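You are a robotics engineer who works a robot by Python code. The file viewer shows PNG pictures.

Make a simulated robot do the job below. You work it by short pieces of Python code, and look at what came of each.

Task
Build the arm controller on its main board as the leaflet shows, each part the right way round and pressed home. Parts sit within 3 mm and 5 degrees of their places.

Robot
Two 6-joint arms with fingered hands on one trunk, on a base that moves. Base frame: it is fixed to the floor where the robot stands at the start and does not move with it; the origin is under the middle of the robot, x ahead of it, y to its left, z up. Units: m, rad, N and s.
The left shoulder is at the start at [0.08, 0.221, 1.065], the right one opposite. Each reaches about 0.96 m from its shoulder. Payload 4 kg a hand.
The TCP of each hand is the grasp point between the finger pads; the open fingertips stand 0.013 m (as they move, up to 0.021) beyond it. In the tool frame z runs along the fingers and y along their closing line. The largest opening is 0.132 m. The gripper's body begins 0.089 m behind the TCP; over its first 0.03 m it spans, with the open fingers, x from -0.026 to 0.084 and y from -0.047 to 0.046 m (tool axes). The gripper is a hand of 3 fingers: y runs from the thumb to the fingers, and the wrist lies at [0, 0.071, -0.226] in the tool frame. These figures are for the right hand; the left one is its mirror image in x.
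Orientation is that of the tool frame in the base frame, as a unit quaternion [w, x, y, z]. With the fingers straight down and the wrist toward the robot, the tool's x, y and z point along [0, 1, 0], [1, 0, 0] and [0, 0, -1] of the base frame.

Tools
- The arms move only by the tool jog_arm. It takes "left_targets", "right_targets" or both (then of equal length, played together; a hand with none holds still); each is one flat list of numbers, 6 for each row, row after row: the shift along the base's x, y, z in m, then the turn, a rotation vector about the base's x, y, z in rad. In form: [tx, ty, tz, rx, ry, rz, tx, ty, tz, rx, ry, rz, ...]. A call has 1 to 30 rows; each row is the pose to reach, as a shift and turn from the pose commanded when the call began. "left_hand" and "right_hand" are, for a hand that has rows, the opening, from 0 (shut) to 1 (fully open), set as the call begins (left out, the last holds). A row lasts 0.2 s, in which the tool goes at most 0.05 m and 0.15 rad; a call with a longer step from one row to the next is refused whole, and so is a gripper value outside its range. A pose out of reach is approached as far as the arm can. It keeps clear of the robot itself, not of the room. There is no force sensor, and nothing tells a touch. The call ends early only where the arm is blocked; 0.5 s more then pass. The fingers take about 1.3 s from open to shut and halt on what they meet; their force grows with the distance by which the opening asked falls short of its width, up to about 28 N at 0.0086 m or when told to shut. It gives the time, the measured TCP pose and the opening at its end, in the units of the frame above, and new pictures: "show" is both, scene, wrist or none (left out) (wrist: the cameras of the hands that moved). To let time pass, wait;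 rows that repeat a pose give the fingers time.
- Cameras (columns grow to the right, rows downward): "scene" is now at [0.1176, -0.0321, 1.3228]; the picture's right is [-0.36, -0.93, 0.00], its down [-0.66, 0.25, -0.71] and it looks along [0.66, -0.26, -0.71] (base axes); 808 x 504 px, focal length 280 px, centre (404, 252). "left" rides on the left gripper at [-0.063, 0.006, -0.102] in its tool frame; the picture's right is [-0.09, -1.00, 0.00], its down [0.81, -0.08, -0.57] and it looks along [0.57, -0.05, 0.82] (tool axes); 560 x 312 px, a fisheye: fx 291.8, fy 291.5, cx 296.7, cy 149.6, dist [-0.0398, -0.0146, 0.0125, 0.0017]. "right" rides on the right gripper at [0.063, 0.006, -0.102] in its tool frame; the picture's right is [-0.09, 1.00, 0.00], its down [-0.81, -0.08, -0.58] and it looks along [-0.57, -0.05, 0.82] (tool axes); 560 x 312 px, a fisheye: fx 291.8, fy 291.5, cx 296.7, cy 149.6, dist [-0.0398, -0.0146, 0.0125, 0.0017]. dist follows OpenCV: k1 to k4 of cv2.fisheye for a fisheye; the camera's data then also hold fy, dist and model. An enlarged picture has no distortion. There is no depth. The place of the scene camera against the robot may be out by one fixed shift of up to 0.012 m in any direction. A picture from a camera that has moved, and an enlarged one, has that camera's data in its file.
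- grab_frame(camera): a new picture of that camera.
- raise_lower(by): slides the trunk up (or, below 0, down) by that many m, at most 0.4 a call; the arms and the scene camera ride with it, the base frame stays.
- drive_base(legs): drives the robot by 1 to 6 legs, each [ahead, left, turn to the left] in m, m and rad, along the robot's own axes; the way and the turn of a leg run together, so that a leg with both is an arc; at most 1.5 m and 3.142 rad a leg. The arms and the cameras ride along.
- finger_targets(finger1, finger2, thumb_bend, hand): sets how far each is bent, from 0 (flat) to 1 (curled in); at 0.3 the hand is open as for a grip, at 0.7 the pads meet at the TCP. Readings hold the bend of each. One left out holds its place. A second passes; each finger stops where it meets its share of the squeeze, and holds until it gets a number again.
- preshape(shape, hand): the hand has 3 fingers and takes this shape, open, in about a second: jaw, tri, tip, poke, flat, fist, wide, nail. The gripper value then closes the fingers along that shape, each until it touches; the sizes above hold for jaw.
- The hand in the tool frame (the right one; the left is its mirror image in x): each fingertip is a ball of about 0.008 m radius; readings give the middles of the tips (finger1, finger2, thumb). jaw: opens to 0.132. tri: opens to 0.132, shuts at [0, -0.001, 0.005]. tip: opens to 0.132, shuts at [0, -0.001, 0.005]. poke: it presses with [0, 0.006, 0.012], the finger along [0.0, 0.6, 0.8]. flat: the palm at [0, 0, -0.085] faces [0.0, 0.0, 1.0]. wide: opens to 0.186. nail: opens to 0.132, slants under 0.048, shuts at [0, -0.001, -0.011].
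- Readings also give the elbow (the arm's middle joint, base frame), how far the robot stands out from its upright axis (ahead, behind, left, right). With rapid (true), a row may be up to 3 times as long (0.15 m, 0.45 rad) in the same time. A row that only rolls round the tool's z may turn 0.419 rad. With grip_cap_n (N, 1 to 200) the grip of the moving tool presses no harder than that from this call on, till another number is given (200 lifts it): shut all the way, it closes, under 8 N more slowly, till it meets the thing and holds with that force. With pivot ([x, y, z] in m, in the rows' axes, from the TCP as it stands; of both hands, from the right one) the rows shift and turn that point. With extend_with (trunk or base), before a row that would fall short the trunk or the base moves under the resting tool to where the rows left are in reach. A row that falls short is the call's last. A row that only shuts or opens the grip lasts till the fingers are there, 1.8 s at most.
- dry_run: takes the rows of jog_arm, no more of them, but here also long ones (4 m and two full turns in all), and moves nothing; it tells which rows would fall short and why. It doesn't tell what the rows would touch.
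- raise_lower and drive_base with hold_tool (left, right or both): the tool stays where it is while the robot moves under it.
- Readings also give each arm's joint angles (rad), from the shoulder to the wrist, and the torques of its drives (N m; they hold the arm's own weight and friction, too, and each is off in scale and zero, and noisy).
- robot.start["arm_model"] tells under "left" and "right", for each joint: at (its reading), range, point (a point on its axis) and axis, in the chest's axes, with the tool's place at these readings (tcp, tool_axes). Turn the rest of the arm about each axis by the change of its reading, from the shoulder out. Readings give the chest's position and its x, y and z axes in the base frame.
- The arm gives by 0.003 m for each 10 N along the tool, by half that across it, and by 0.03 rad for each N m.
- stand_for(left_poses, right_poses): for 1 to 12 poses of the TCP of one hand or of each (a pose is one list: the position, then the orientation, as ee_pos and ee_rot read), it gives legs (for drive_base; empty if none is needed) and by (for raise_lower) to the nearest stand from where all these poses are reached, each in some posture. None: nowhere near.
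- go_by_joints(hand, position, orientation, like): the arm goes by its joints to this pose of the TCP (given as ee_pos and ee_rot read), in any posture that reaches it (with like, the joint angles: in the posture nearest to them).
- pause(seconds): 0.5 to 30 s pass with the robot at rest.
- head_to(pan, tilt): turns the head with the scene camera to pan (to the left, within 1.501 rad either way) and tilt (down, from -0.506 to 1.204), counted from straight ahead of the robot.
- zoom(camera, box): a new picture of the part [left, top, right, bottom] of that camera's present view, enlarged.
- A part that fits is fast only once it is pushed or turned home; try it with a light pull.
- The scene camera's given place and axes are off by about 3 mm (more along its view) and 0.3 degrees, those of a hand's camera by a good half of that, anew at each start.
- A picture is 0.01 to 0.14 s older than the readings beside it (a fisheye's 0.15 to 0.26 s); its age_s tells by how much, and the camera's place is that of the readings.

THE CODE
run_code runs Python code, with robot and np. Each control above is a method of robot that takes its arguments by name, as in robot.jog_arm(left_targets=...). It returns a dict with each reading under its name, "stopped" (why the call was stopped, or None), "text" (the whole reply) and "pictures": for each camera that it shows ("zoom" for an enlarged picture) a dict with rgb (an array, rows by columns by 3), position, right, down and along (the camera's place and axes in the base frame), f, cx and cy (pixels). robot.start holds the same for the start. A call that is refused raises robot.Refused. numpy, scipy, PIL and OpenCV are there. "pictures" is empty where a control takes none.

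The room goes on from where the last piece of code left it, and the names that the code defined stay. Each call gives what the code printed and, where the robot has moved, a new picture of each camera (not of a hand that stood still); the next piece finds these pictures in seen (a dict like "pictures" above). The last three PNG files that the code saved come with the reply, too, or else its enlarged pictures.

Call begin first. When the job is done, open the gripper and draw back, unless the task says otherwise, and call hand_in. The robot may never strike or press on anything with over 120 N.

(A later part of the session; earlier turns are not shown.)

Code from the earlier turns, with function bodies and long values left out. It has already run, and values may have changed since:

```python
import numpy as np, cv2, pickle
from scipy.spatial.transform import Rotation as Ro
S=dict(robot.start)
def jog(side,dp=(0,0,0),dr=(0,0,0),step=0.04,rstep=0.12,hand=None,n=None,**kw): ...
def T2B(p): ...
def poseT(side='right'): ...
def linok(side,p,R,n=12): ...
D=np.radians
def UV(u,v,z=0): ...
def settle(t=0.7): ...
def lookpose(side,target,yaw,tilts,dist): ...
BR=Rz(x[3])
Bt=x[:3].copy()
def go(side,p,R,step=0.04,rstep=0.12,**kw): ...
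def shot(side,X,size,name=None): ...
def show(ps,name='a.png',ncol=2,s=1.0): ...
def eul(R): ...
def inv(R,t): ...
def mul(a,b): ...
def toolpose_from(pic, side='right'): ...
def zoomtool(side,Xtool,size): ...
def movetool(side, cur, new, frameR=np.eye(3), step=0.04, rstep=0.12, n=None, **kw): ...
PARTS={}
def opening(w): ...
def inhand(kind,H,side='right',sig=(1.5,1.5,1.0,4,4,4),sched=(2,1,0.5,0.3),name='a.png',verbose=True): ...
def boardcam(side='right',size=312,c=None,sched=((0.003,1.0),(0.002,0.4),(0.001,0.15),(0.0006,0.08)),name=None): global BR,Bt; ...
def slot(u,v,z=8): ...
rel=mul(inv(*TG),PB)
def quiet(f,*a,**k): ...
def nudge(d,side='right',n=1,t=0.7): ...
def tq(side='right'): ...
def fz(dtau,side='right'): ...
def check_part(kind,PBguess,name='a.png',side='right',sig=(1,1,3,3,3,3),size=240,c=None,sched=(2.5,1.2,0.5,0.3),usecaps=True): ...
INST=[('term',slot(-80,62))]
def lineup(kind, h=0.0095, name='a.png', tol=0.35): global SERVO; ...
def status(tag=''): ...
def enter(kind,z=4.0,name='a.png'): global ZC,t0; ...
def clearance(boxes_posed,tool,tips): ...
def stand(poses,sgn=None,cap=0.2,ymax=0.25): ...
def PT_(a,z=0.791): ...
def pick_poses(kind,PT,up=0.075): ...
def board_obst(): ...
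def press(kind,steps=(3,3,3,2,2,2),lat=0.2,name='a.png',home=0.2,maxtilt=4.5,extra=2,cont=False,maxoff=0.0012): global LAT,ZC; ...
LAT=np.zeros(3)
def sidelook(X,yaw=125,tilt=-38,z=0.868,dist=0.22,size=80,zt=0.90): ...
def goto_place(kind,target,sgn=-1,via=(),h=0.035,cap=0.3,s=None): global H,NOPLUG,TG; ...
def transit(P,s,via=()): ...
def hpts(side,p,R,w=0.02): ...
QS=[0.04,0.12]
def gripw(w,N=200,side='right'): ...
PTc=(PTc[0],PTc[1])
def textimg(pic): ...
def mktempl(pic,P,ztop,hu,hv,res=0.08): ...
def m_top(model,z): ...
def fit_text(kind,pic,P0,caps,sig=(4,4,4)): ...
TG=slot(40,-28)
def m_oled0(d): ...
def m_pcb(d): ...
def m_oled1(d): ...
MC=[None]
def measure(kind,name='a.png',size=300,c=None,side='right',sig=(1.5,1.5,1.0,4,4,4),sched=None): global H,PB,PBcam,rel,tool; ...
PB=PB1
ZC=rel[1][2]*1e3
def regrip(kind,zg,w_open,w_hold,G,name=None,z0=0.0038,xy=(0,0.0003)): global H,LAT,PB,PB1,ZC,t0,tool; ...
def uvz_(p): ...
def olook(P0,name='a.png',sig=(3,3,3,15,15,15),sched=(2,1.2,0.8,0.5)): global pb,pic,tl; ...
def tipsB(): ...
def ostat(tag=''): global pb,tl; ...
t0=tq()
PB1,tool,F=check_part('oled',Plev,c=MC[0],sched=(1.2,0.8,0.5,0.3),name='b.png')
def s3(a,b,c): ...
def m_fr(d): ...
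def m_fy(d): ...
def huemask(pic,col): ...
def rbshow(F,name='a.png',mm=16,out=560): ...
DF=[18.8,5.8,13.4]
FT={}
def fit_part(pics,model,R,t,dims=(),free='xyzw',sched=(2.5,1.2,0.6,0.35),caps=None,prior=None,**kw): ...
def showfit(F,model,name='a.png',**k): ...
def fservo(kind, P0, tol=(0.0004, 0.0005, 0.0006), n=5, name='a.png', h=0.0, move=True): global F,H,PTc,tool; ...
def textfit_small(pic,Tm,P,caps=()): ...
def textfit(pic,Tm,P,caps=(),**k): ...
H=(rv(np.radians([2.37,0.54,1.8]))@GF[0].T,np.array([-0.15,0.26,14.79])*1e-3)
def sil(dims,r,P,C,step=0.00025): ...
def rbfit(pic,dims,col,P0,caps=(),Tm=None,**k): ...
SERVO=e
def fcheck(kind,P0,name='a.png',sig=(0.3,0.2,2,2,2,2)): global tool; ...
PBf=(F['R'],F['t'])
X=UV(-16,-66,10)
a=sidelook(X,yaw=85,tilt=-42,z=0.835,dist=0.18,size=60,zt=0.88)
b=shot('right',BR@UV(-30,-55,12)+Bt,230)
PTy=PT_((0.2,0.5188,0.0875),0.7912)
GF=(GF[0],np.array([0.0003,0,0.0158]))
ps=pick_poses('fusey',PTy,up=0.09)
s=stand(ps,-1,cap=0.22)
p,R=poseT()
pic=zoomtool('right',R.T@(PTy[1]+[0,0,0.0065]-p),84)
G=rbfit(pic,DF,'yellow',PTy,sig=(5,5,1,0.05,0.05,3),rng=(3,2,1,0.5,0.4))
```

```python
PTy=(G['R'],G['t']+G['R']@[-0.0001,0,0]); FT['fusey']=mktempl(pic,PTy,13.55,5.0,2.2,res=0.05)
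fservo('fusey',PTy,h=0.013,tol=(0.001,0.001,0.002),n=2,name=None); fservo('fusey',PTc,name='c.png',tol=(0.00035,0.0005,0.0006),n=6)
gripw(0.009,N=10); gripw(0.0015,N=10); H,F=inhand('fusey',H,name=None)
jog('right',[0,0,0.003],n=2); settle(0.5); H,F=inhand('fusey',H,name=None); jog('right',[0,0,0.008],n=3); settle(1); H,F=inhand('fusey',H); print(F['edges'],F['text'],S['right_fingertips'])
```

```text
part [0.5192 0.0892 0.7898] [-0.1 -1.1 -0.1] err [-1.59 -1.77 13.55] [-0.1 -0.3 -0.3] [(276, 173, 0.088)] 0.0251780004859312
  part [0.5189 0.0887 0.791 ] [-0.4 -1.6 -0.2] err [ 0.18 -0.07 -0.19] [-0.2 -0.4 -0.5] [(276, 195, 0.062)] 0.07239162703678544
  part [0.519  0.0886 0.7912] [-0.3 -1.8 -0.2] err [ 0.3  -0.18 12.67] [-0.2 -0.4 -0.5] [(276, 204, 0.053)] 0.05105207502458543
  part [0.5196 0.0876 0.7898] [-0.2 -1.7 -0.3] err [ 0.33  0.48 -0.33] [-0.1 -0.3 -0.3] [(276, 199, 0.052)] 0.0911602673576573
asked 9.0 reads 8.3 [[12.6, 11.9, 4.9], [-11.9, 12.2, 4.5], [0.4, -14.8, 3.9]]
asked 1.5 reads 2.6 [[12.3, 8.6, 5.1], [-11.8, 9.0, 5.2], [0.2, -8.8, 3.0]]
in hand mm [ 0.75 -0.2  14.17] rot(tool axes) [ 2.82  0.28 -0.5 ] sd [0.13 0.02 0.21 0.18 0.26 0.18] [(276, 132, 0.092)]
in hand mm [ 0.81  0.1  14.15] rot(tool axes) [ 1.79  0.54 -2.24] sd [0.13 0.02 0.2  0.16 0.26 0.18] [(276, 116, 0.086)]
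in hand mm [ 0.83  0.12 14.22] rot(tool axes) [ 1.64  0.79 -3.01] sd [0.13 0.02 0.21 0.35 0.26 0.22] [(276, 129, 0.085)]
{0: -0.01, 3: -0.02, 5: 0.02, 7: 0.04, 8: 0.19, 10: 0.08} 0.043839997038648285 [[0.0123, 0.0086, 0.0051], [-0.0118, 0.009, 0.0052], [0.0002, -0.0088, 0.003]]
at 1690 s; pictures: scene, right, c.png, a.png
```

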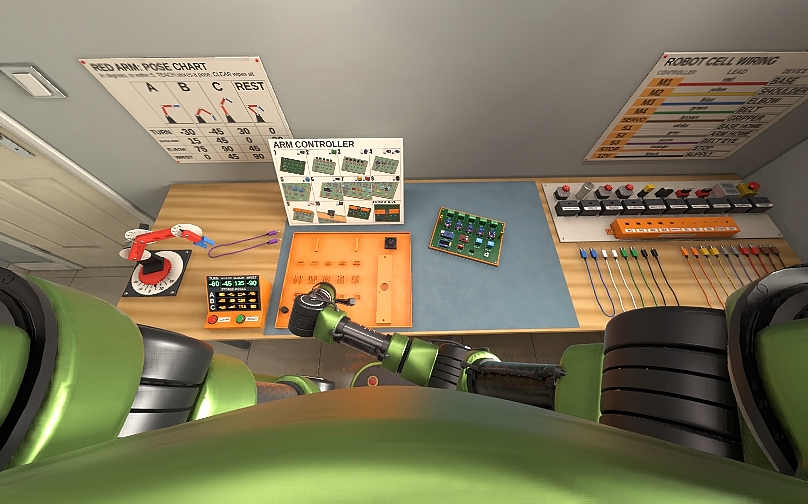

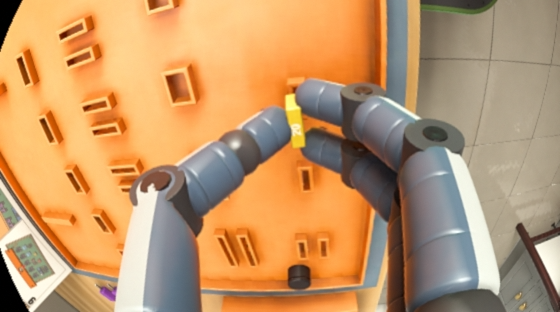

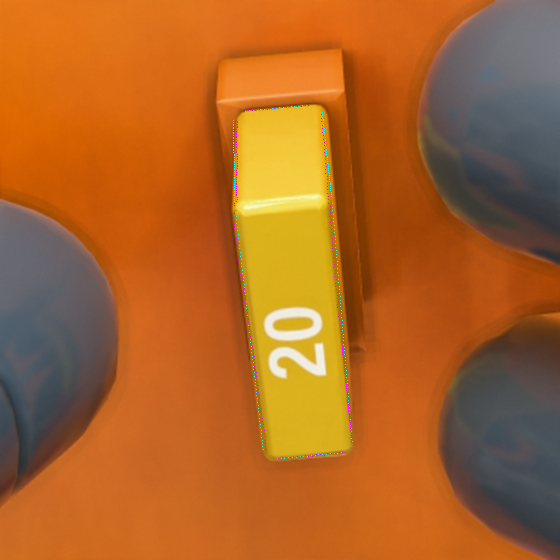

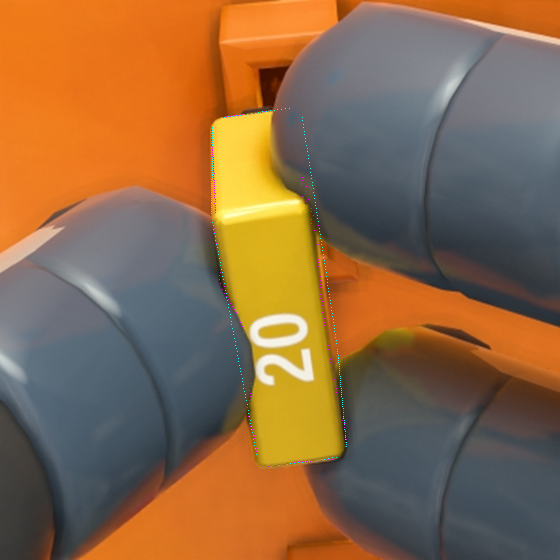

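```python
jog('right',[0,0,0.03],n=4); QS[:]=[0.02,0.07]; MC[0]=UV(10,-40,0)
goto_place('fusey',slot(26,-66),sgn=-1,cap=0.2); lineup('fusey',h=0.0085,name='a.png'); print(FM['edges'],FM['text'],S['right_fingertips'])
```

```text
stand [ 0.2  -0.12  1.43] 0.21
path arm 0 0.011
clearance [(np.float64(11.0), 'relay40', 6), (np.float64(3.1), 'relay40', 7), (np.float64(-1.3), 'relay40', 7)]
board: n 594 inl 568 res 0.015 shift mm [1.1 0.4 0.7] rot [ 0.02  0.13 -0.01]
in hand [ 1.21 -0.67 13.37] [ 3.4 -0.1 -2.6] sd [0.13 0.02 0.21 0.18 0.26 0.17] [(276, 139, 0.095)] >> seat [-0.55  0.18 34.64] ypr [-0.05 -0.16  0.2 ]
  at [ 0.15 -0.34 10.41] ypr [0.16 0.26 0.28]
  at [-0.22 -0.07  8.76] ypr [0.08 0.55 0.18]
aim centre [-0.07 -0.02  8.59]
{0: 0.01, 3: -0.01, 4: 0.14, 7: -0.0, 9: -0.08, 10: 0.08} 0.1574189310780187 [[0.0114, 0.008, 0.0047], [-0.0122, 0.0085, 0.005], [0.0009, -0.009, 0.0046]]
at 1704 s; pictures: scene, right, a.png
```

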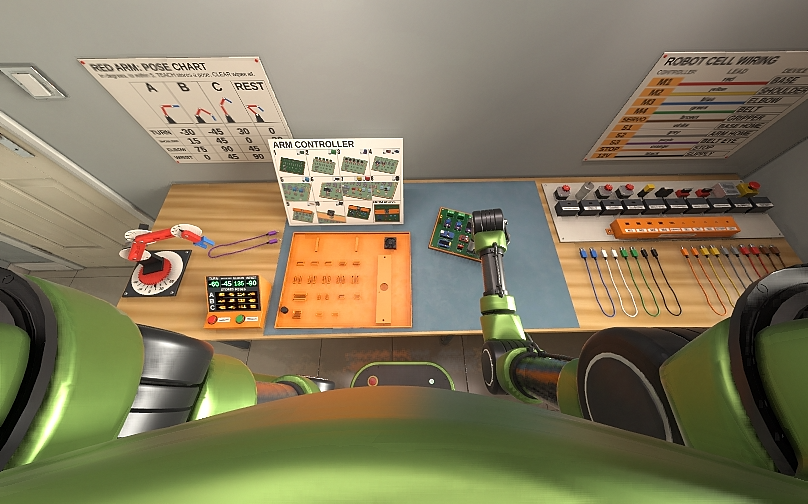

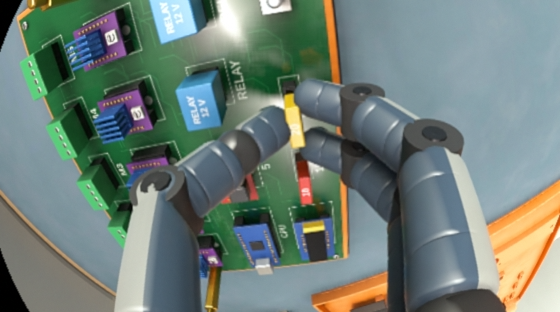

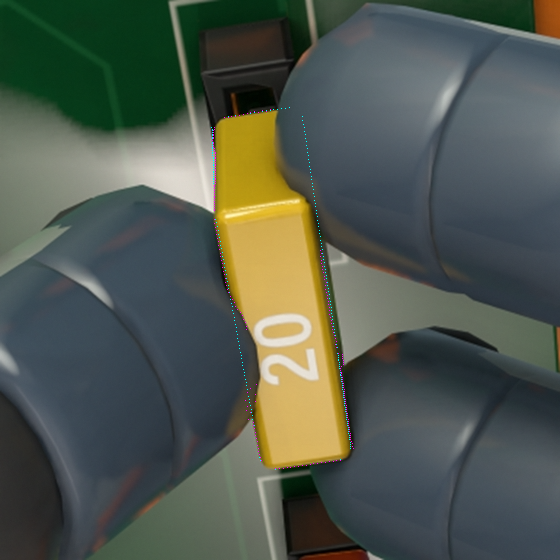

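```python
SERVO=SERVO+[0,0.3,0]; enter('fusey',z=4.3,name=None); print(clearance(board_obst(),tool,S['right_fingertips']))
ok=press('fusey',steps=(1.5,1.5,1.5),lat=0.1,home=3.3,extra=0,name='a.png'); print(ok,FM['edges'],S['right_fingertips'],clearance(board_obst(),tool,S['right_fingertips']))
```

```text
enter seat [ 0.53 -0.39  5.24] ypr [ 1.6  0.6 -0.8] tool [-65.2 -24.6  26.1] H [ 1.7 -0.6 12.9] F [1.  0.2 1.9]
(np.float64(2.6), 'relay40', 7)
cmd 2.8 seat [ 0.52 -0.46  4.88] ypr [1.8 1.8 0.5] tool [-65.  -24.9  25.6] H [ 1.5 -0.4 12.7] F [1.2 0.2 2.8]
cmd 1.3 seat [ 0.36 -0.23  4.27] ypr [ 2.3  3.2 -1.6] tool [-64.9 -24.3  24.8] H [ 1.9 -0.1 12.6] F [2.  0.8 2.7]
cmd -0.2 seat [ 0.39 -0.24  4.37] ypr [ 2.  -0.1 -1.1] tool [-65.2 -24.4  24. ] H [ 1.9 -0.4 11.6] F [1.8 1.3 4.6]
False {0: -0.01, 3: -0.01, 4: 0.28, 7: 0.01, 9: -0.05, 10: 0.04} [[0.0116, 0.0074, 0.004], [-0.0122, 0.0085, 0.005], [-0.0002, -0.0085, 0.0037]] (np.float64(2.1), 'relay40', 7)
at 1710 s; pictures: scene, right, a.png
```

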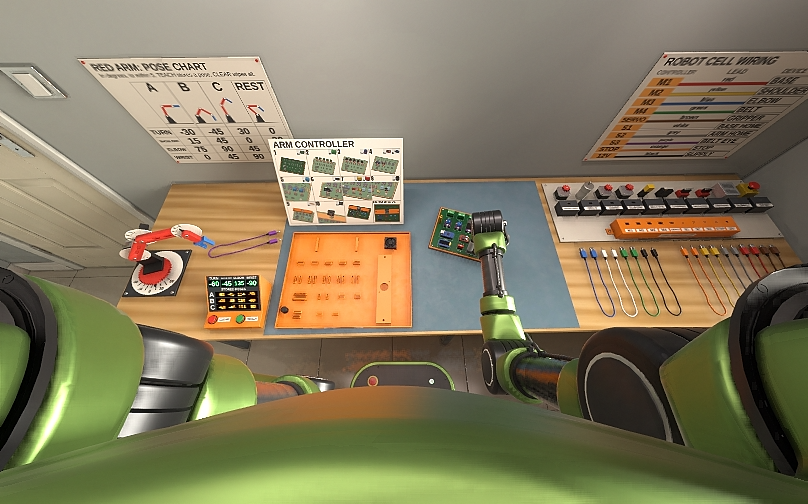

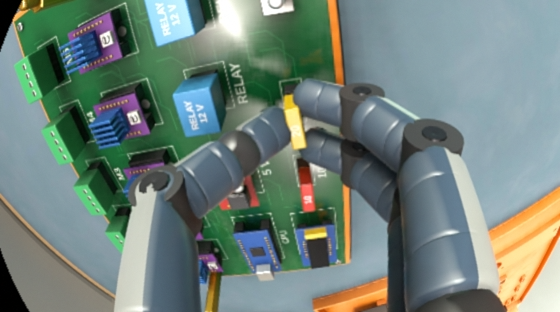

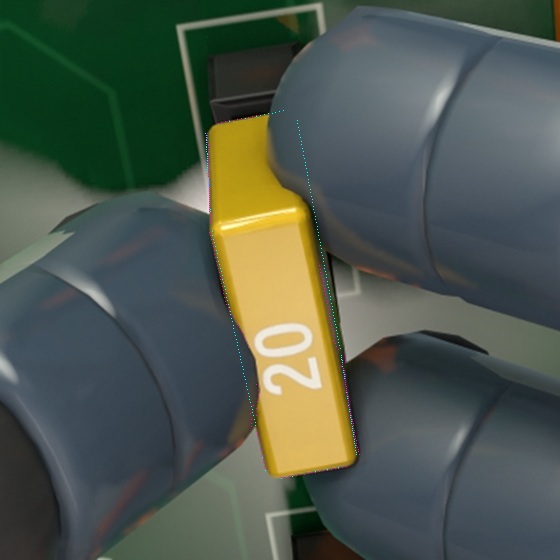

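```python
nudge((-0.9,0,0.8)); quiet(measure,'fusey',None); status('shifted'); ZC+=0.8
gripw(0.0,N=12); quiet(measure,'fusey',None); status('tight')
ok=press('fusey',steps=(1.5,1.5),lat=0.15,home=2.8,extra=0,name='a.png',cont=True); print(ok,FM['edges'],S['right_fingertips'],clearance(board_obst(),tool,S['right_fingertips']))
```

```text
shifted seat [-0.38 -0.39  4.39] ypr [ 2.7 -1.6  0.7] tool [-66.1 -24.7  24. ] H [ 1.7 -0.5 11.6] F [1.9 1.8 3.2]
asked 0.0 reads 2.6 [[11.9, 8.1, 5.1], [-12.2, 8.5, 5.0], [-0.2, -8.5, 3.7]]
tight seat [-0.15 -0.41  4.23] ypr [ 2.6 -2.2  1.1] tool [-65.8 -24.7  24.1] H [ 1.7 -0.5 11.9] F [2.7 1.1 2.8]
cmd -0.9 seat [-0.15 -0.28  4.05] ypr [ 2.7 -2.   0. ] tool [-65.8 -24.4  23.8] H [ 1.9 -0.4 11.8] F [ 1.8 -0.5  4.5]
cmd -2.4 seat [-0.22 -0.14  3.44] ypr [ 2.6 -2.7 -0.4] tool [-66.  -24.1  23. ] H [ 2.  -0.6 11.6] F [ 2.8 -1.6  5.2]
False {0: -0.0, 3: -0.01, 5: 0.01, 7: -0.03, 8: 0.38, 10: 0.02} [[0.0119, 0.0081, 0.0051], [-0.0122, 0.0085, 0.005], [-0.0002, -0.0085, 0.0037]] (np.float64(1.7), 'relay40', 7)
at 1716 s; pictures: scene, a.png
```

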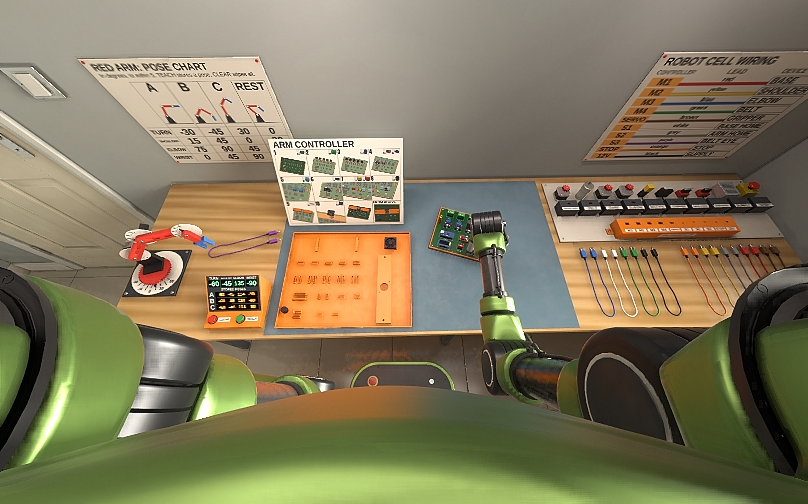

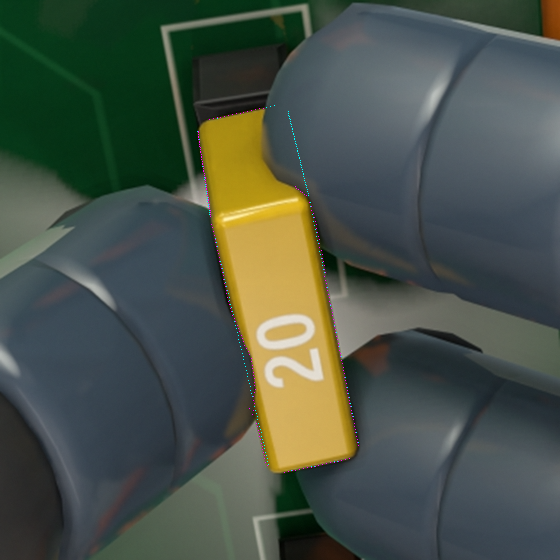

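```python
jog('right',T2B(BR@np.array([0.3,0.2,0.0])*1e-3),[0,0,D(-2.5)],n=2); settle(); quiet(measure,'fusey','a.png'); status('turned'); print(FM['edges'],S['right_fingertips'],clearance(board_obst(),tool,S['right_fingertips']))
```

```text
turned seat [-0.05 -0.14  1.27] ypr [ 2.6 -2.3 -1.6] tool [-65.7 -23.8  20.8] H [ 2.3 -0.6 11.5] F [0.6 0.3 4.9]
{0: -0.0, 3: -0.0, 4: 0.01, 7: -0.05, 9: -0.01, 10: 0.01} [[0.0123, 0.0081, 0.0038], [-0.0122, 0.0085, 0.005], [-0.0002, -0.0085, 0.0037]] (np.float64(-0.6), 'relay40', 7)
at 1717 s; pictures: scene, a.png
```

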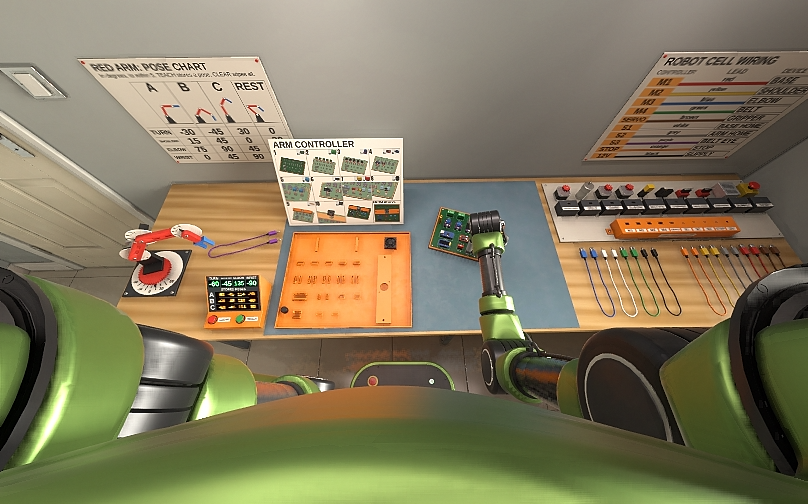

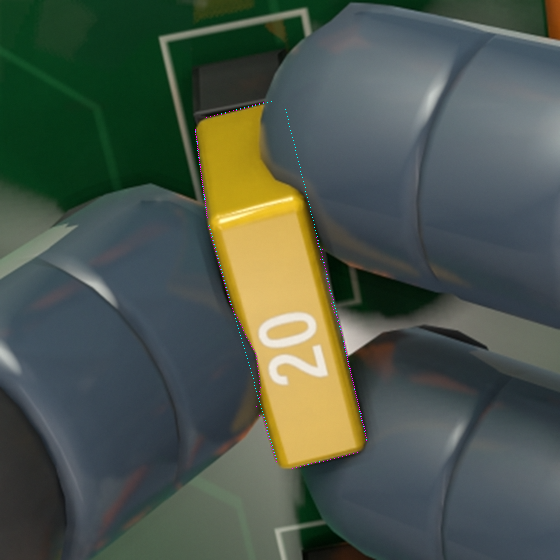

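```python
PBy=PB; nudge((0,0,3.0),n=2); print(fz(tq()-t0)); gripw(0.005,N=12); nudge((-0.6,0,6),n=3); gripw(0.012); nudge((0,0,10),n=2); F=fcheck('fusey',PBy,sig=(1,1,2,4,4,4)); PBy=(F['R'],F['t'])
_=TG; TG=slot(40,-28); quiet(check_part,'relay',slot(40,-28,7.2),name=None); Pr,tl,F=check_part('relay',slot(40,-28,7.2),name='b.png',c=UV(20,-40,0)); TG=_
```

```text
[ 5.  -1.3 -1.8]
asked 5.0 reads 4.8 [[11.5, 9.2, 4.7], [-11.7, 8.9, 4.2], [0.0, -11.0, 3.8]]
asked 12.0 reads 12.4 [[11.3, 14.4, 5.2], [-11.5, 14.0, 4.9], [0.7, -15.4, 3.7]]
seat [ 0.02 -0.59  1.36] [ 0.2 -5.1  4.1] top [-1.19 -1.56 14.82] {0: 0.01, 3: 0.01, 5: 0.0, 6: -0.14, 8: -0.07, 11: 0.03} tool [-67.8 -24.8  38. ] F [ 0.1 -0.7  0.7]
board: n 449 inl 448 res 0.011 shift mm [ 0.5  0.  -0.2] rot [-0.01 -0.01  0.04]
>> seat err [ 0.25  0.52 -0.85] ypr [-1.67  0.25  0.35] [(120, 80, 0.024)] sd [0.03 0.03 0.03 0.24 0.52 0.1 ] | tool [-67.81 -24.8   38.02]
at 1725 s; pictures: scene, right, a.png, b.png
```

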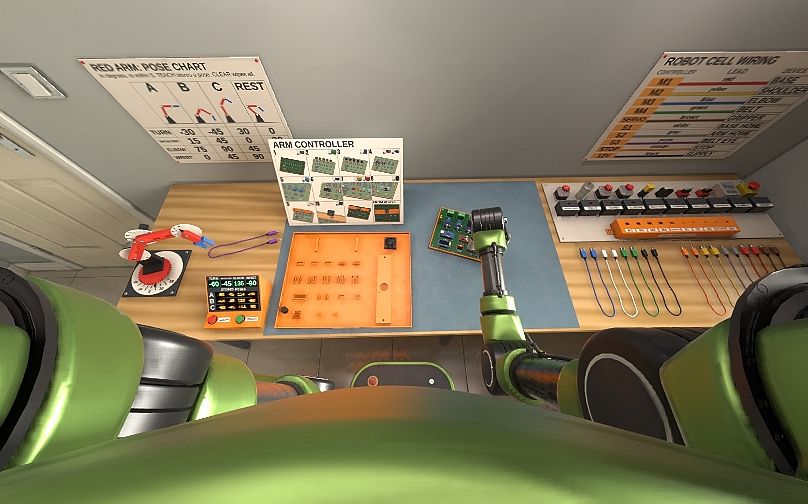

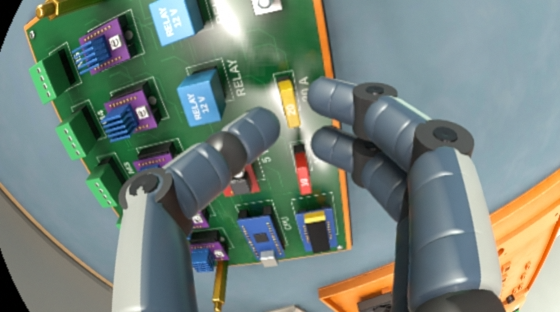

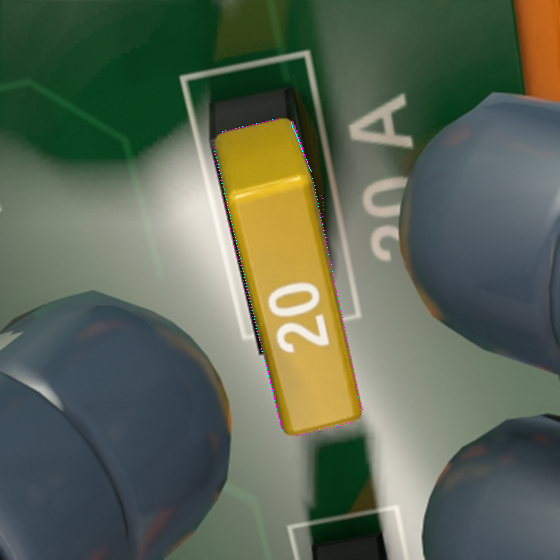

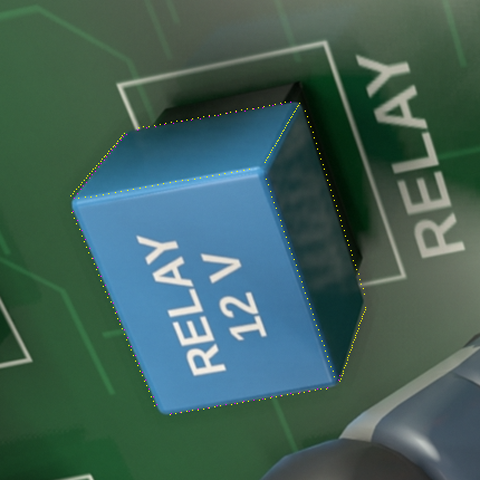

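```python
def fregrip(kind,P0,zg,z0,w0=0.011,w1=0.001,N=14,xy=(0.0003,0)):
    global tool,H,PB,t0,ZC,LAT
    gripw(w0); Tg=mul((TG[0],TG[1]+[0,0,z0]),(GF[0],np.array([xy[0],xy[1],zg])))
    for it in range(5):
        pb,_=quiet(boardcam,'right',300,MC[0]); tool=toolpose_from(pb,'right'); d=(Tg[1]-tool[1])*1e3; er=np.degrees(Ro.from_matrix(Tg[0]@tool[0].T).as_rotvec()); print('  err',d.round(2),er.round(1))
        if (np.abs(d).max()<0.5 and np.abs(er).max()<0.8) or it==4: break
        if np.abs(er).max()>0.8: movetool('right',tool,(Tg[0],np.r_[Tg[1][:2],max(Tg[1][2],tool[1][2]-0.004)]),BR,step=0.005); settle()
        else: nudge(d,n=3)
    H=mul(inv(*tool),P0); gripw(w1,N=N); PB=P0; quiet(measure,kind,None); quiet(measure,kind,'a.png'); t0=tq(); ZC=rel[1][2]*1e3; LAT=np.zeros(3); status('held'); print(FM['edges'],clearance(board_obst(),tool,S['right_fingertips']))
fregrip('fusey',PBy,0.0172,0.0013,xy=(-0.0003,-0.0004))
```

```text
asked 11.0 reads 11.8 [[11.3, 14.4, 5.2], [-11.5, 14.0, 4.9], [-0.4, -14.4, 4.0]]
  err [  1.5   -1.59 -11.45] [ 0.2 -3.7  5.1]
  err [-0.12 -0.23 -6.89] [ 0.2  0.3 -0. ]
  err [ 0.16  0.1  -0.31] [0.2 0.3 0. ]
asked 1.0 reads 2.7 [[12.2, 8.1, 4.9], [-12.3, 8.3, 4.7], [0.3, -9.0, 2.8]]
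held seat [ 0.02 -0.47  0.86] ypr [ 0.6 -2.1  2.1] tool [-66.6 -26.4  26.3] H [ 0.  -0.5 17.5] F [0. 0. 0.]
{0: -0.0, 3: -0.01, 4: 0.05, 7: -0.02, 9: -0.01, 10: 0.02} (np.float64(6.4), 'relay40', 6)
at 1731 s; pictures: scene, right, a.png
```

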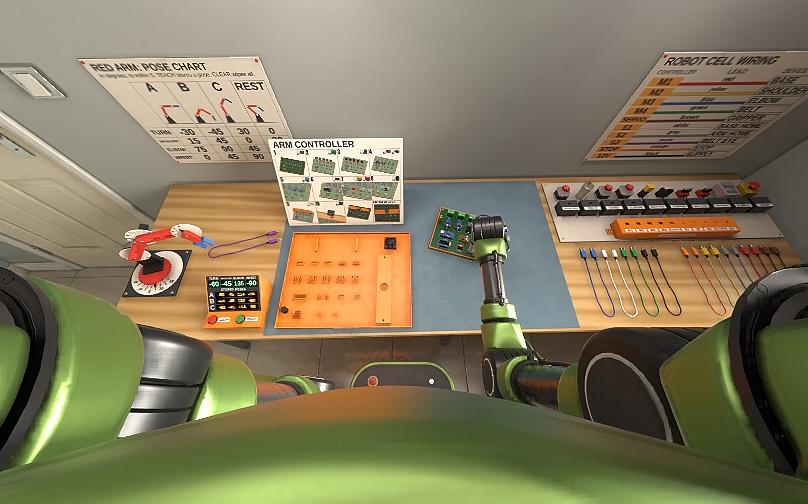

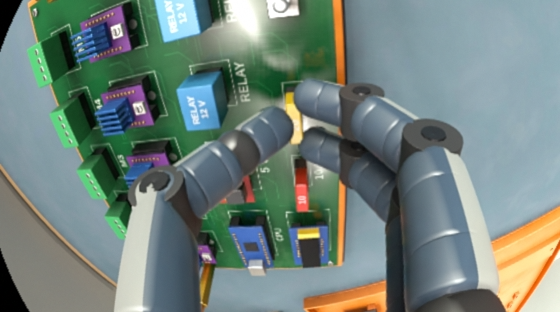

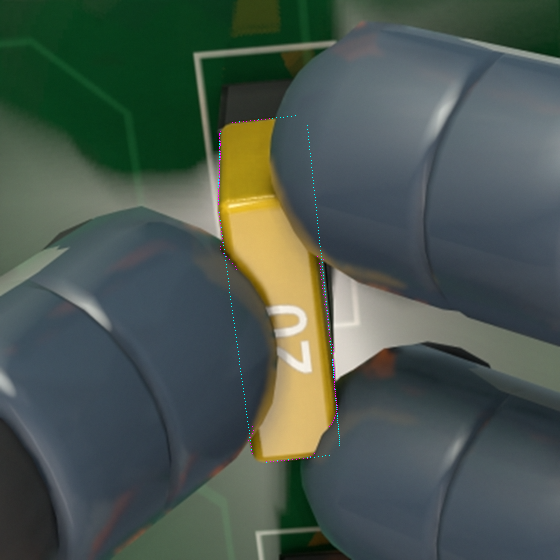

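```python
nudge((0.3,0.5,0)); ok=press('fusey',steps=(2,2,2,2),lat=0.08,home=-9,name='a.png'); print(ok,FM['edges'],S['right_fingertips'],clearance(board_obst(),tool,S['right_fingertips']))
```

```text
cmd -1.1 seat [ 0.3  -0.28  0.75] ypr [ 0.8 -2.4  0.6] tool [-66.3 -26.   26. ] H [ 0.2 -0.5 17.3] F [-1.5 -0.7  4. ]
cmd -3.1 seat [ 0.31 -0.2   0.25] ypr [ 0.9 -2.7  0.1] tool [-66.4 -25.8  25.2] H [ 0.4 -0.6 16.9] F [-1.9 -0.8  5.9]
cmd -5.1 seat [ 0.4  -0.18 -0.02] ypr [ 0.8 -2.9 -0.5] tool [-66.3 -25.6  24.6] H [ 0.6 -0.5 16.6] F [-0.   0.   5.1]
cmd -7.1 seat [ 0.14 -0.13 -0.26] ypr [ 0.9 -1.  -1.8] tool [-66.1 -25.3  24.2] H [ 0.7 -0.1 16.5] F [-0.8 -1.8  7.2]
False {0: -0.0, 3: -0.01, 4: 0.41, 7: 0.04, 9: 0.04, 10: 0.01} [[0.0122, 0.0081, 0.0049], [-0.0123, 0.0083, 0.0047], [0.0003, -0.009, 0.0028]] (np.float64(5.0), 'relay40', 6)
at 1738 s; pictures: scene, a.png
```

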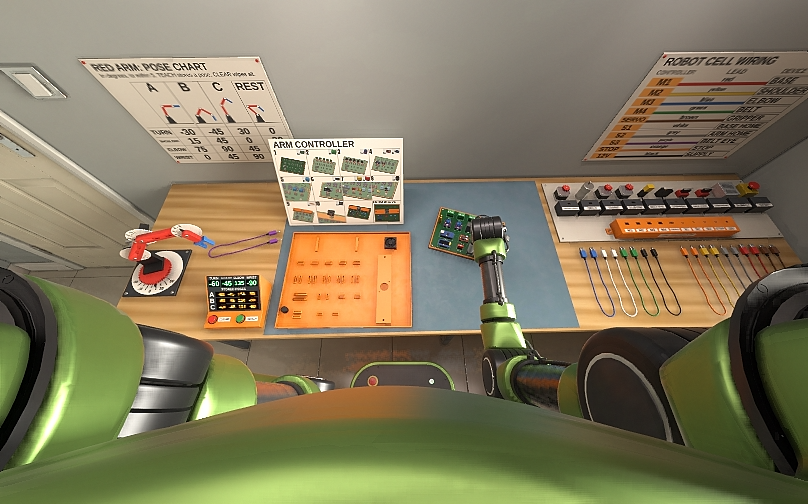

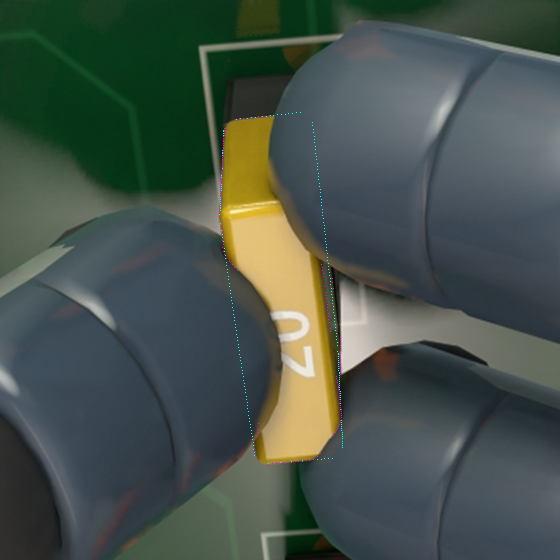

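```python
ok=press('fusey',steps=(2.5,2.5),lat=0.08,home=-9,name='b.png',cont=True); PBy=PB; print(S['right_fingertips'],clearance(board_obst(),tool,S['right_fingertips']))
z=rel[1][2]*1e3; nudge(-LAT+[0,0,z-ZC-3.5],n=4); fcheck('fusey',PBy,name=None)
for k in range(3):
    nudge((0,0,1.5)); fcheck('fusey',PBy)
    if fz(tq()-t0)[2]<-2.8: break
print(S['right_fingertips'])
```

```text
cmd -9.6 seat [ 0.27 -0.05 -0.37] ypr [ 0.7 -0.9 -1.7] tool [-65.8 -25.3  23.5] H [ 0.8  0.  15.9] F [-0.7 -2.3 11.4]
cmd -12.1 seat [ 0.27  0.05 -0.61] ypr [ 0.8 -0.9 -2. ] tool [-65.8 -25.1  22.7] H [ 0.8  0.  15.3] F [-1.1  0.7 12.4]
[[0.0122, 0.0081, 0.0049], [-0.0123, 0.0083, 0.0047], [0.0003, -0.009, 0.0028]] (np.float64(3.6), 'relay40', 7)
seat [ 0.63 -0.03 -0.35] [ 0.6 -2.3 -1.8] top [ 0.07  0.4  13.18] {0: -0.01, 3: -0.01, 4: 0.07, 7: -0.04, 9: -0.08, 10: 0.15} tool [-65.8 -25.3  23.9] F [-1.7  1.6  4.3]
seat [ 0.57 -0.04 -0.49] [ 0.4 -2.1 -1.6] top [ 0.07  0.33 13.05] {0: -0.01, 3: -0.01, 4: 0.08, 7: -0.02, 9: -0.08, 10: 0.11} tool [-65.9 -25.5  24.1] F [0.7 1.2 0.7]
seat [ 0.56 -0.09 -0.51] [ 0.3 -2.1 -1.5] top [ 0.05  0.26 13.03] {0: -0.02, 3: -0.01, 4: 0.08, 7: -0.01, 9: -0.09, 10: 0.12} tool [-66.1 -25.7  24.5] F [-0.5  2.8  1.2]
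seat [ 0.53 -0.15 -0.46] [ 0.7 -2.5 -1.4] top [-0.06  0.17 13.07] {0: -0.02, 3: -0.01, 4: 0.06, 7: -0.01, 9: -0.11, 10: 0.06} tool [-66.4 -25.8  25. ] F [ 0.7  1.5 -2.5]
[[0.0122, 0.0081, 0.0049], [-0.0123, 0.0083, 0.0047], [-0.0001, -0.01, 0.0035]]
at 1746 s; pictures: scene, a.png
```

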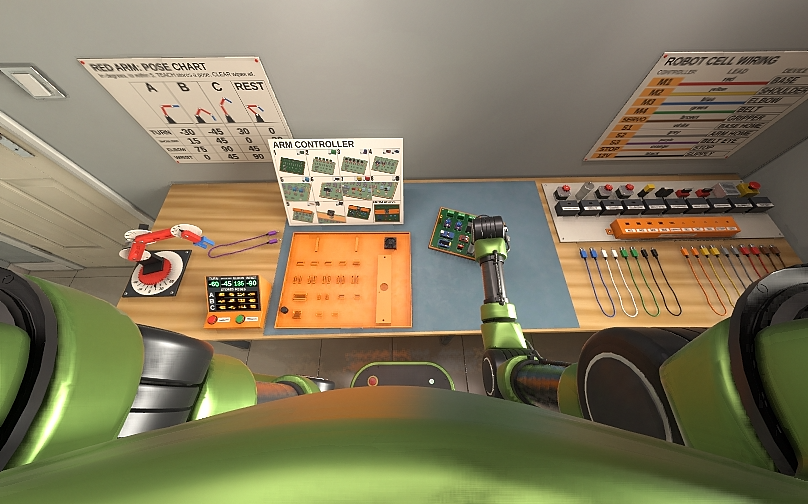

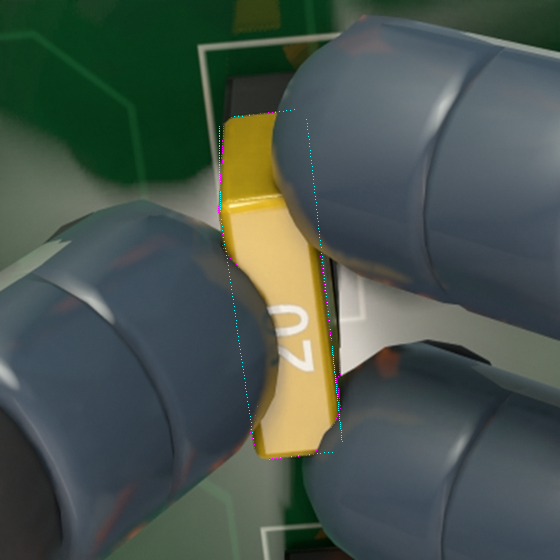

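```python
nudge((0,0,-1.2)); gripw(0.009,N=14); nudge((-0.5,0,18),n=4); F=fcheck('fusey',PBy,sig=(1,1,2,4,4,4),name='b.png'); INST.append(('fusey',slot(26,-66,7.5)))
TG=slot(-16,-66); MC[0]=UV(-20,-40,0); gripw(0.012); nudge((0,42,4),n=4); F=fcheck('fuser',PBf,sig=(1,1,2,4,4,4),name='c.png'); PBf=(F['R'],F['t'])
fregrip('fuser',PBf,0.0172,0.0002,xy=(-0.0003,0.0003))
```

```text
asked 9.0 reads 7.5 [[11.9, 10.8, 6.3], [-12.6, 11.4, 4.6], [-0.1, -11.9, 3.7]]
seat [ 0.05 -0.32  0.42] [1.2 0.  1.7] top [ 0.07 -0.72 13.97] {0: 0.01, 3: -0.0, 4: -0.03, 7: -0.02, 9: -0.0, 10: 0.0} tool [-66.3 -25.6  42.7] F [-1.2 -0.3  2.3]
asked 12.0 reads 12.5 [[12.1, 13.6, 5.2], [-11.3, 14.7, 5.0], [0.3, -14.5, 4.1]]
seat [ 0.14  0.49 -0.12] [-2.   0.4 -0.1] top [ 0.22  0.51 13.43] {0: -0.01, 3: -0.01, 4: 0.08, 7: 0.02, 9: -0.03, 10: 0.08} tool [-66.9  16.4  46.4] F [ 0.2 -0.1  0.9]
asked 11.0 reads 10.9 [[13.0, 13.3, 5.6], [-11.8, 12.9, 4.6], [0.1, -13.9, 4.6]]
  err [  0.61  -0.08 -20.95] [-0.1 -0.  -0. ]
  err [-0.19  0.66  0.24] [-0.1 -0.  -0. ]
  err [ 0.14  0.32 -0.18] [-0.1 -0.  -0. ]
asked 1.0 reads 1.9 [[12.7, 7.6, 4.7], [-13.1, 8.9, 4.4], [0.1, -9.5, 2.4]]
held seat [0.04 0.32 0.23] ypr [-1.6 -0.6 -3.3] tool [-66.4  16.2  25.2] H [-0.1 -0.5 17. ] F [0. 0. 0.]
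{0: -0.0, 3: -0.0, 4: -0.03, 7: 0.01, 9: 0.02, 10: 0.0} (np.float64(-2.4), 'fuser-16', 0)
at 1761 s; pictures: scene, right, b.png, c.png, a.png
```

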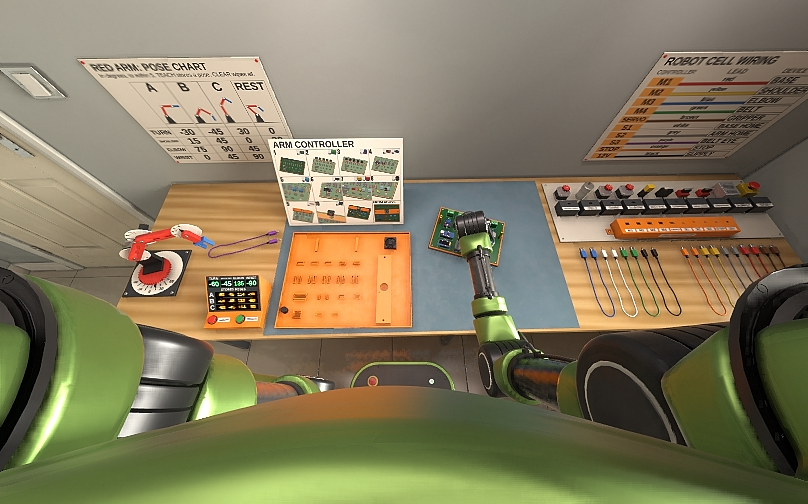

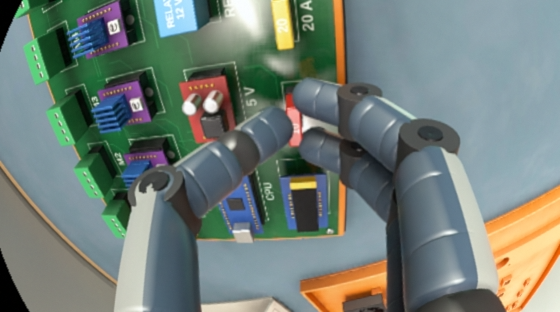

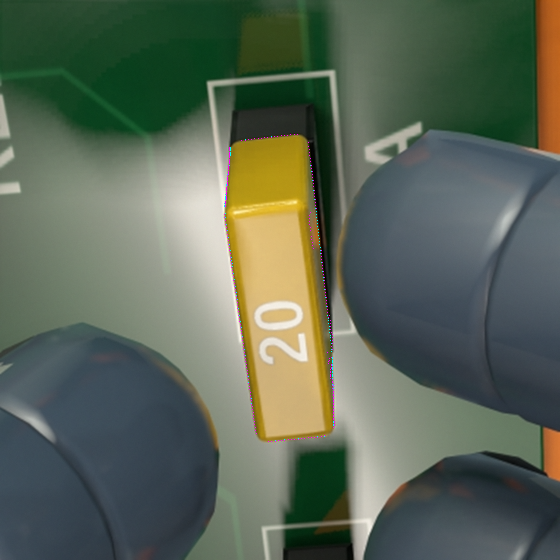

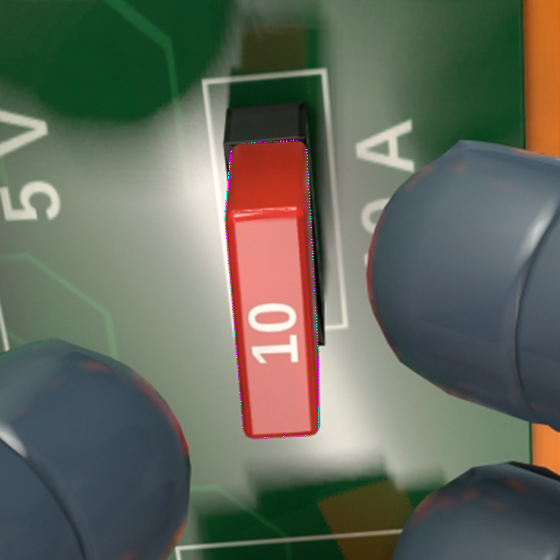

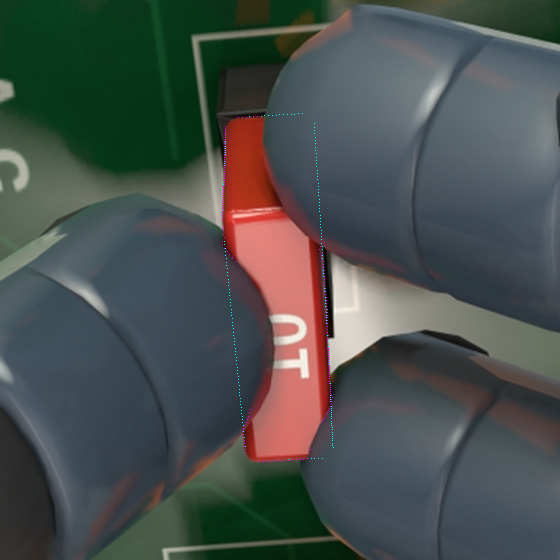

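```python
ok=press('fuser',steps=(3,3,3,3),lat=0.08,home=-9,name='b.png',maxtilt=6.5); print(S['right_fingertips'])
z=rel[1][2]*1e3; nudge(-LAT+[0,0,z-ZC-1.5],n=4); fcheck('fuser',PBf,name=None)
for k in range(3):
    nudge((0,0,1.5)); fcheck('fuser',PBf,name=None)
    if fz(tq()-t0)[2]<-2.3: break
nudge((0,0,-1.2)); gripw(0.009,N=14); nudge((-0.5,0,20),n=4); F=fcheck('fuser',PBf,sig=(1,1,2,4,4,4),name='a.png')
```

```text
cmd -2.8 seat [-0.03  0.37  0.45] ypr [-1.7 -1.8 -2. ] tool [-66.6  16.3  24.8] H [-0.  -0.6 16.3] F [-1.4 -0.1  5.3]
cmd -5.8 seat [0.06 0.48 0.26] ypr [-1.7 -1.7 -0.9] tool [-66.5  16.4  24. ] H [-0.  -0.5 15.7] F [-3.1  0.   9.8]
cmd -8.8 seat [0.2  0.45 0.05] ypr [-1.7 -1.2 -1.8] tool [-66.5  16.4  23.2] H [ 0.  -0.7 15.1] F [-1.8 -1.  10.9]
cmd -11.8 seat [ 0.05  0.45 -0.23] ypr [-1.4 -0.8 -3.6] tool [-66.3  16.5  22.5] H [ 0.1 -0.2 14.7] F [-2.7 -1.5 14.4]
[[0.0129, 0.0085, 0.0044], [-0.0122, 0.0081, 0.0054], [0.0, -0.0086, 0.002]]
seat [-0.2   0.45  0.42] [-1.3 -1.1  0.2] top [-0.46  0.41 13.97] {0: 0.0, 3: -0.0, 4: -0.11, 7: 0.02, 9: 0.02, 10: -0.03} tool [-66.4  16.4  23.7] F [ 0.4 -0.1  1.4]
seat [0.01 0.47 0.41] [-1.6 -0.6 -1.3] top [-0.13  0.79 13.96] {0: -0.0, 3: -0.01, 4: -0.02, 7: 0.01, 9: 0.02, 10: 0.01} tool [-66.3  16.4  25. ] F [-0.6  0.3 -1.7]
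seat [0.14 0.48 0.66] [-1.5 -0.8 -1.2] top [-0.03  0.76 14.21] {0: -0.0, 3: -0.01, 4: 0.07, 7: 0.01, 9: -0.02, 10: 0.01} tool [-66.3  16.4  25.5] F [-3.2  0.8 -0.9]
seat [0.05 0.42 2.55] [-1.4 -0.8 -1.3] top [-0.15  0.74 16.09] {0: -0.01, 3: -0.01, 4: 0.02, 7: 0.0, 9: -0.01, 10: 0.02} tool [-66.4  16.3  27.3] F [-2.   0.4 -1.3]
asked 9.0 reads 7.7 [[12.0, 11.0, 6.2], [-11.7, 11.3, 5.3], [-0.3, -12.0, 3.1]]
seat [-0.32  0.47  2.43] [-0.9 -1.  -2.2] top [-0.56  0.99 15.96] {0: 0.0, 3: -0.0, 4: -0.08, 7: -0.0, 9: 0.01, 10: -0.03} tool [-67.   16.5  47.7] F [-1.1  0.8  3. ]
at 1778 s; pictures: scene, right, a.png
```

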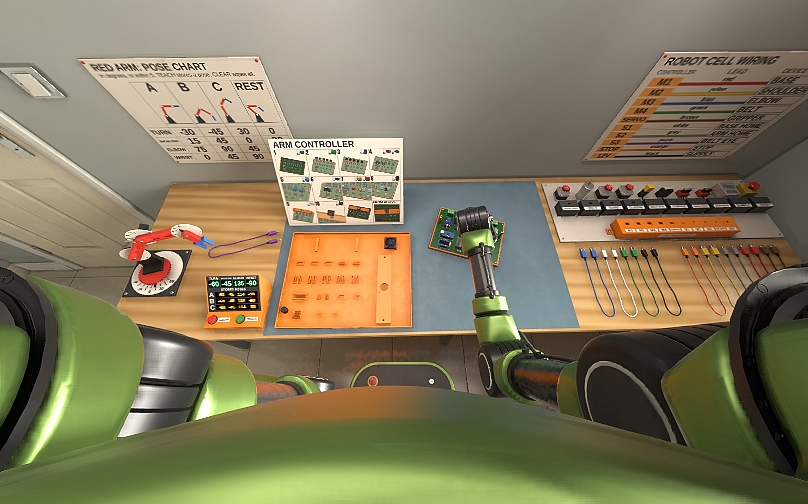

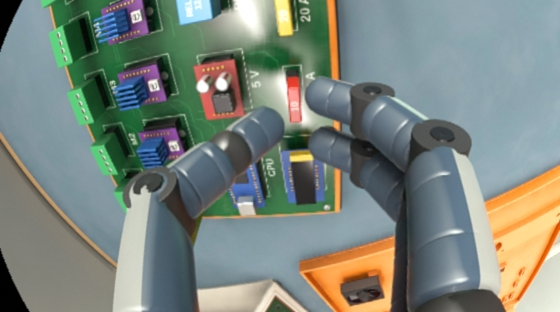

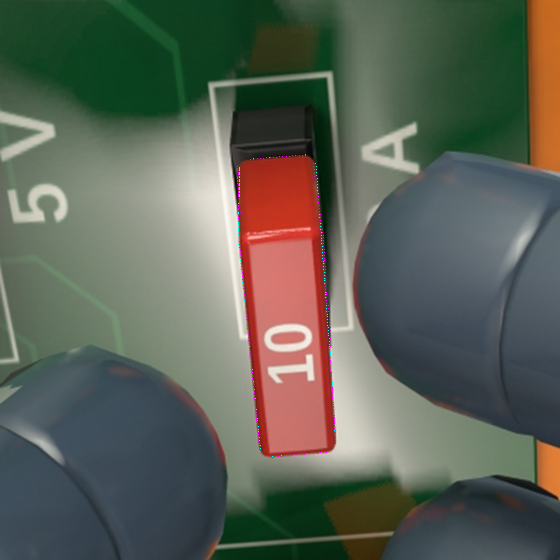

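```python
PBf=(F['R'],F['t']); fregrip('fuser',PBf,0.0168,0.0024,xy=(-0.0001,0.0002))
ok=press('fuser',steps=(2.5,2.5,2.5,2.5,2.5),lat=0.05,home=-9,name='b.png',maxtilt=6.5); PBf=PB; print(S['right_fingertips'],clearance([o for o in board_obst() if o[0][:5]!='fuser'],tool,S['right_fingertips']))
z=rel[1][2]*1e3; nudge(-LAT+[0,0,z-ZC-4.0],n=4); fcheck('fuser',PBf,name=None)
gripw(0.009,N=14); nudge((-0.5,0,22),n=4); F=fcheck('fuser',PBf,sig=(1,1,2,4,4,4),name='a.png'); PBf=(F['R'],F['t'])
```

```text
asked 11.0 reads 10.4 [[12.4, 13.0, 6.0], [-12.5, 13.3, 4.7], [-0.1, -14.1, 2.9]]
  err [  0.95  -0.33 -20.48] [-0.1 -0.  -0. ]
  err [0.26 0.26 0.94] [-0.1 -0.  -0. ]
  err [-0.5   0.28  0.06] [-0.1 -0.  -0. ]
asked 1.0 reads 2.8 [[12.3, 8.8, 5.9], [-11.6, 8.9, 5.0], [-0.4, -9.8, 2.9]]
held seat [0.09 0.55 2.87] ypr [-2.4 -1.3 -1.6] tool [-65.8  16.3  27.2] H [-0.3  0.1 16.3] F [0. 0. 0.]
{0: 0.01, 3: 0.0, 5: -0.01, 7: -0.02, 10: -0.0} (np.float64(-2.1), 'fuser-16', 0)
cmd 0.4 seat [0.09 0.74 2.89] ypr [-2.3 -1.9 -1.8] tool [-65.8  16.6  26.7] H [-0.2  0.1 15.8] F [ 0.6 -0.2  3.9]
cmd -2.1 seat [0.07 0.52 2.28] ypr [-2.5  0.2 -5.7] tool [-65.5  16.6  25.9] H [ 0.1  0.4 15.6] F [-1.2  0.9  8.5]
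cmd -4.6 seat [0.08 0.38 0.67] ypr [-2.5  0.2 -7.2] tool [-65.6  16.7  24.1] H [ 0.3  0.4 15.4] F [-1.7 -1.   9.1]
Traceback (most recent call last):
  File "code259", line 2, in <module>
    ok=press('fuser',steps=(2.5,2.5,2.5,2.5,2.5),lat=0.05,home=-9,name='b.png',maxtilt=6.5); PBf=PB; print(S['right_fingertips'],clearance([o for o in board_obst() if o[0][:5]!='fuser'],tool,S['right_fingertips']))
  File "code90", line 11, in press
    if np.abs(e[1:]).max()>maxtilt or np.abs(rel[1][:2]).max()>maxoff: raise Halt('tilt or offset')
                                                                       ^^^^^^^^^^^^^^^^^^^^^^^^^^^^
Halt: tilt or offset
at 1789 s; pictures: scene, right, a.png
```

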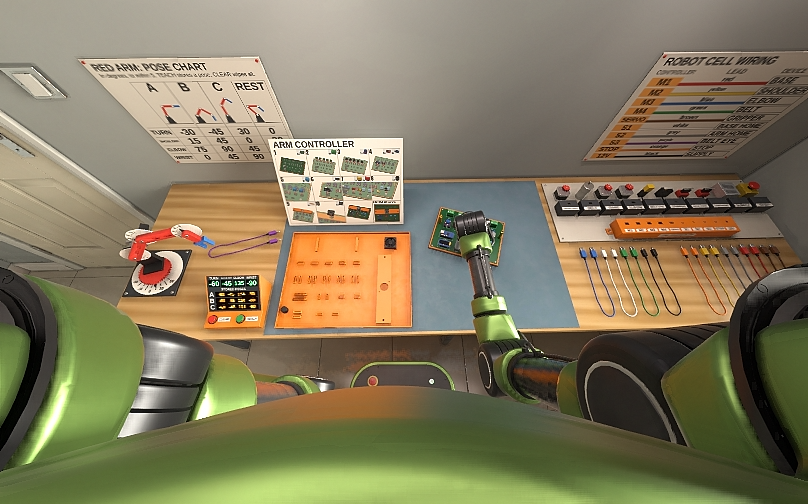

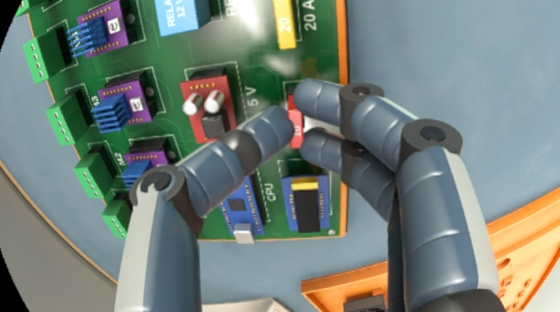

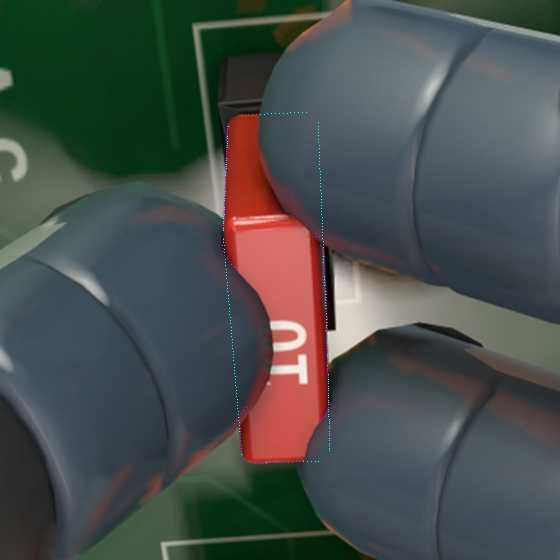

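```python
jog('right',T2B(BR@np.array([0,-1.6,0])*1e-3),T2B(BR@np.array([D(2.5),0,D(1.5)])),n=3); settle(); quiet(measure,'fuser','a.png'); status('moved'); print(FM['edges'],S['right_fingertips'])
```

```text
moved seat [ 0.01 -0.11  0.52] ypr [-1.9  0.7 -5.4] tool [-65.6  15.4  23.8] H [ 0.2  0.4 15.3] F [0.3 1.5 6.1]
{0: 0.0, 3: -0.01, 4: -0.03, 7: 0.02, 9: 0.04, 10: -0.01} [[0.0123, 0.0088, 0.0059], [-0.0124, 0.0079, 0.0049], [-0.0004, -0.0098, 0.0029]]
at 1790 s; pictures: scene, a.png
```

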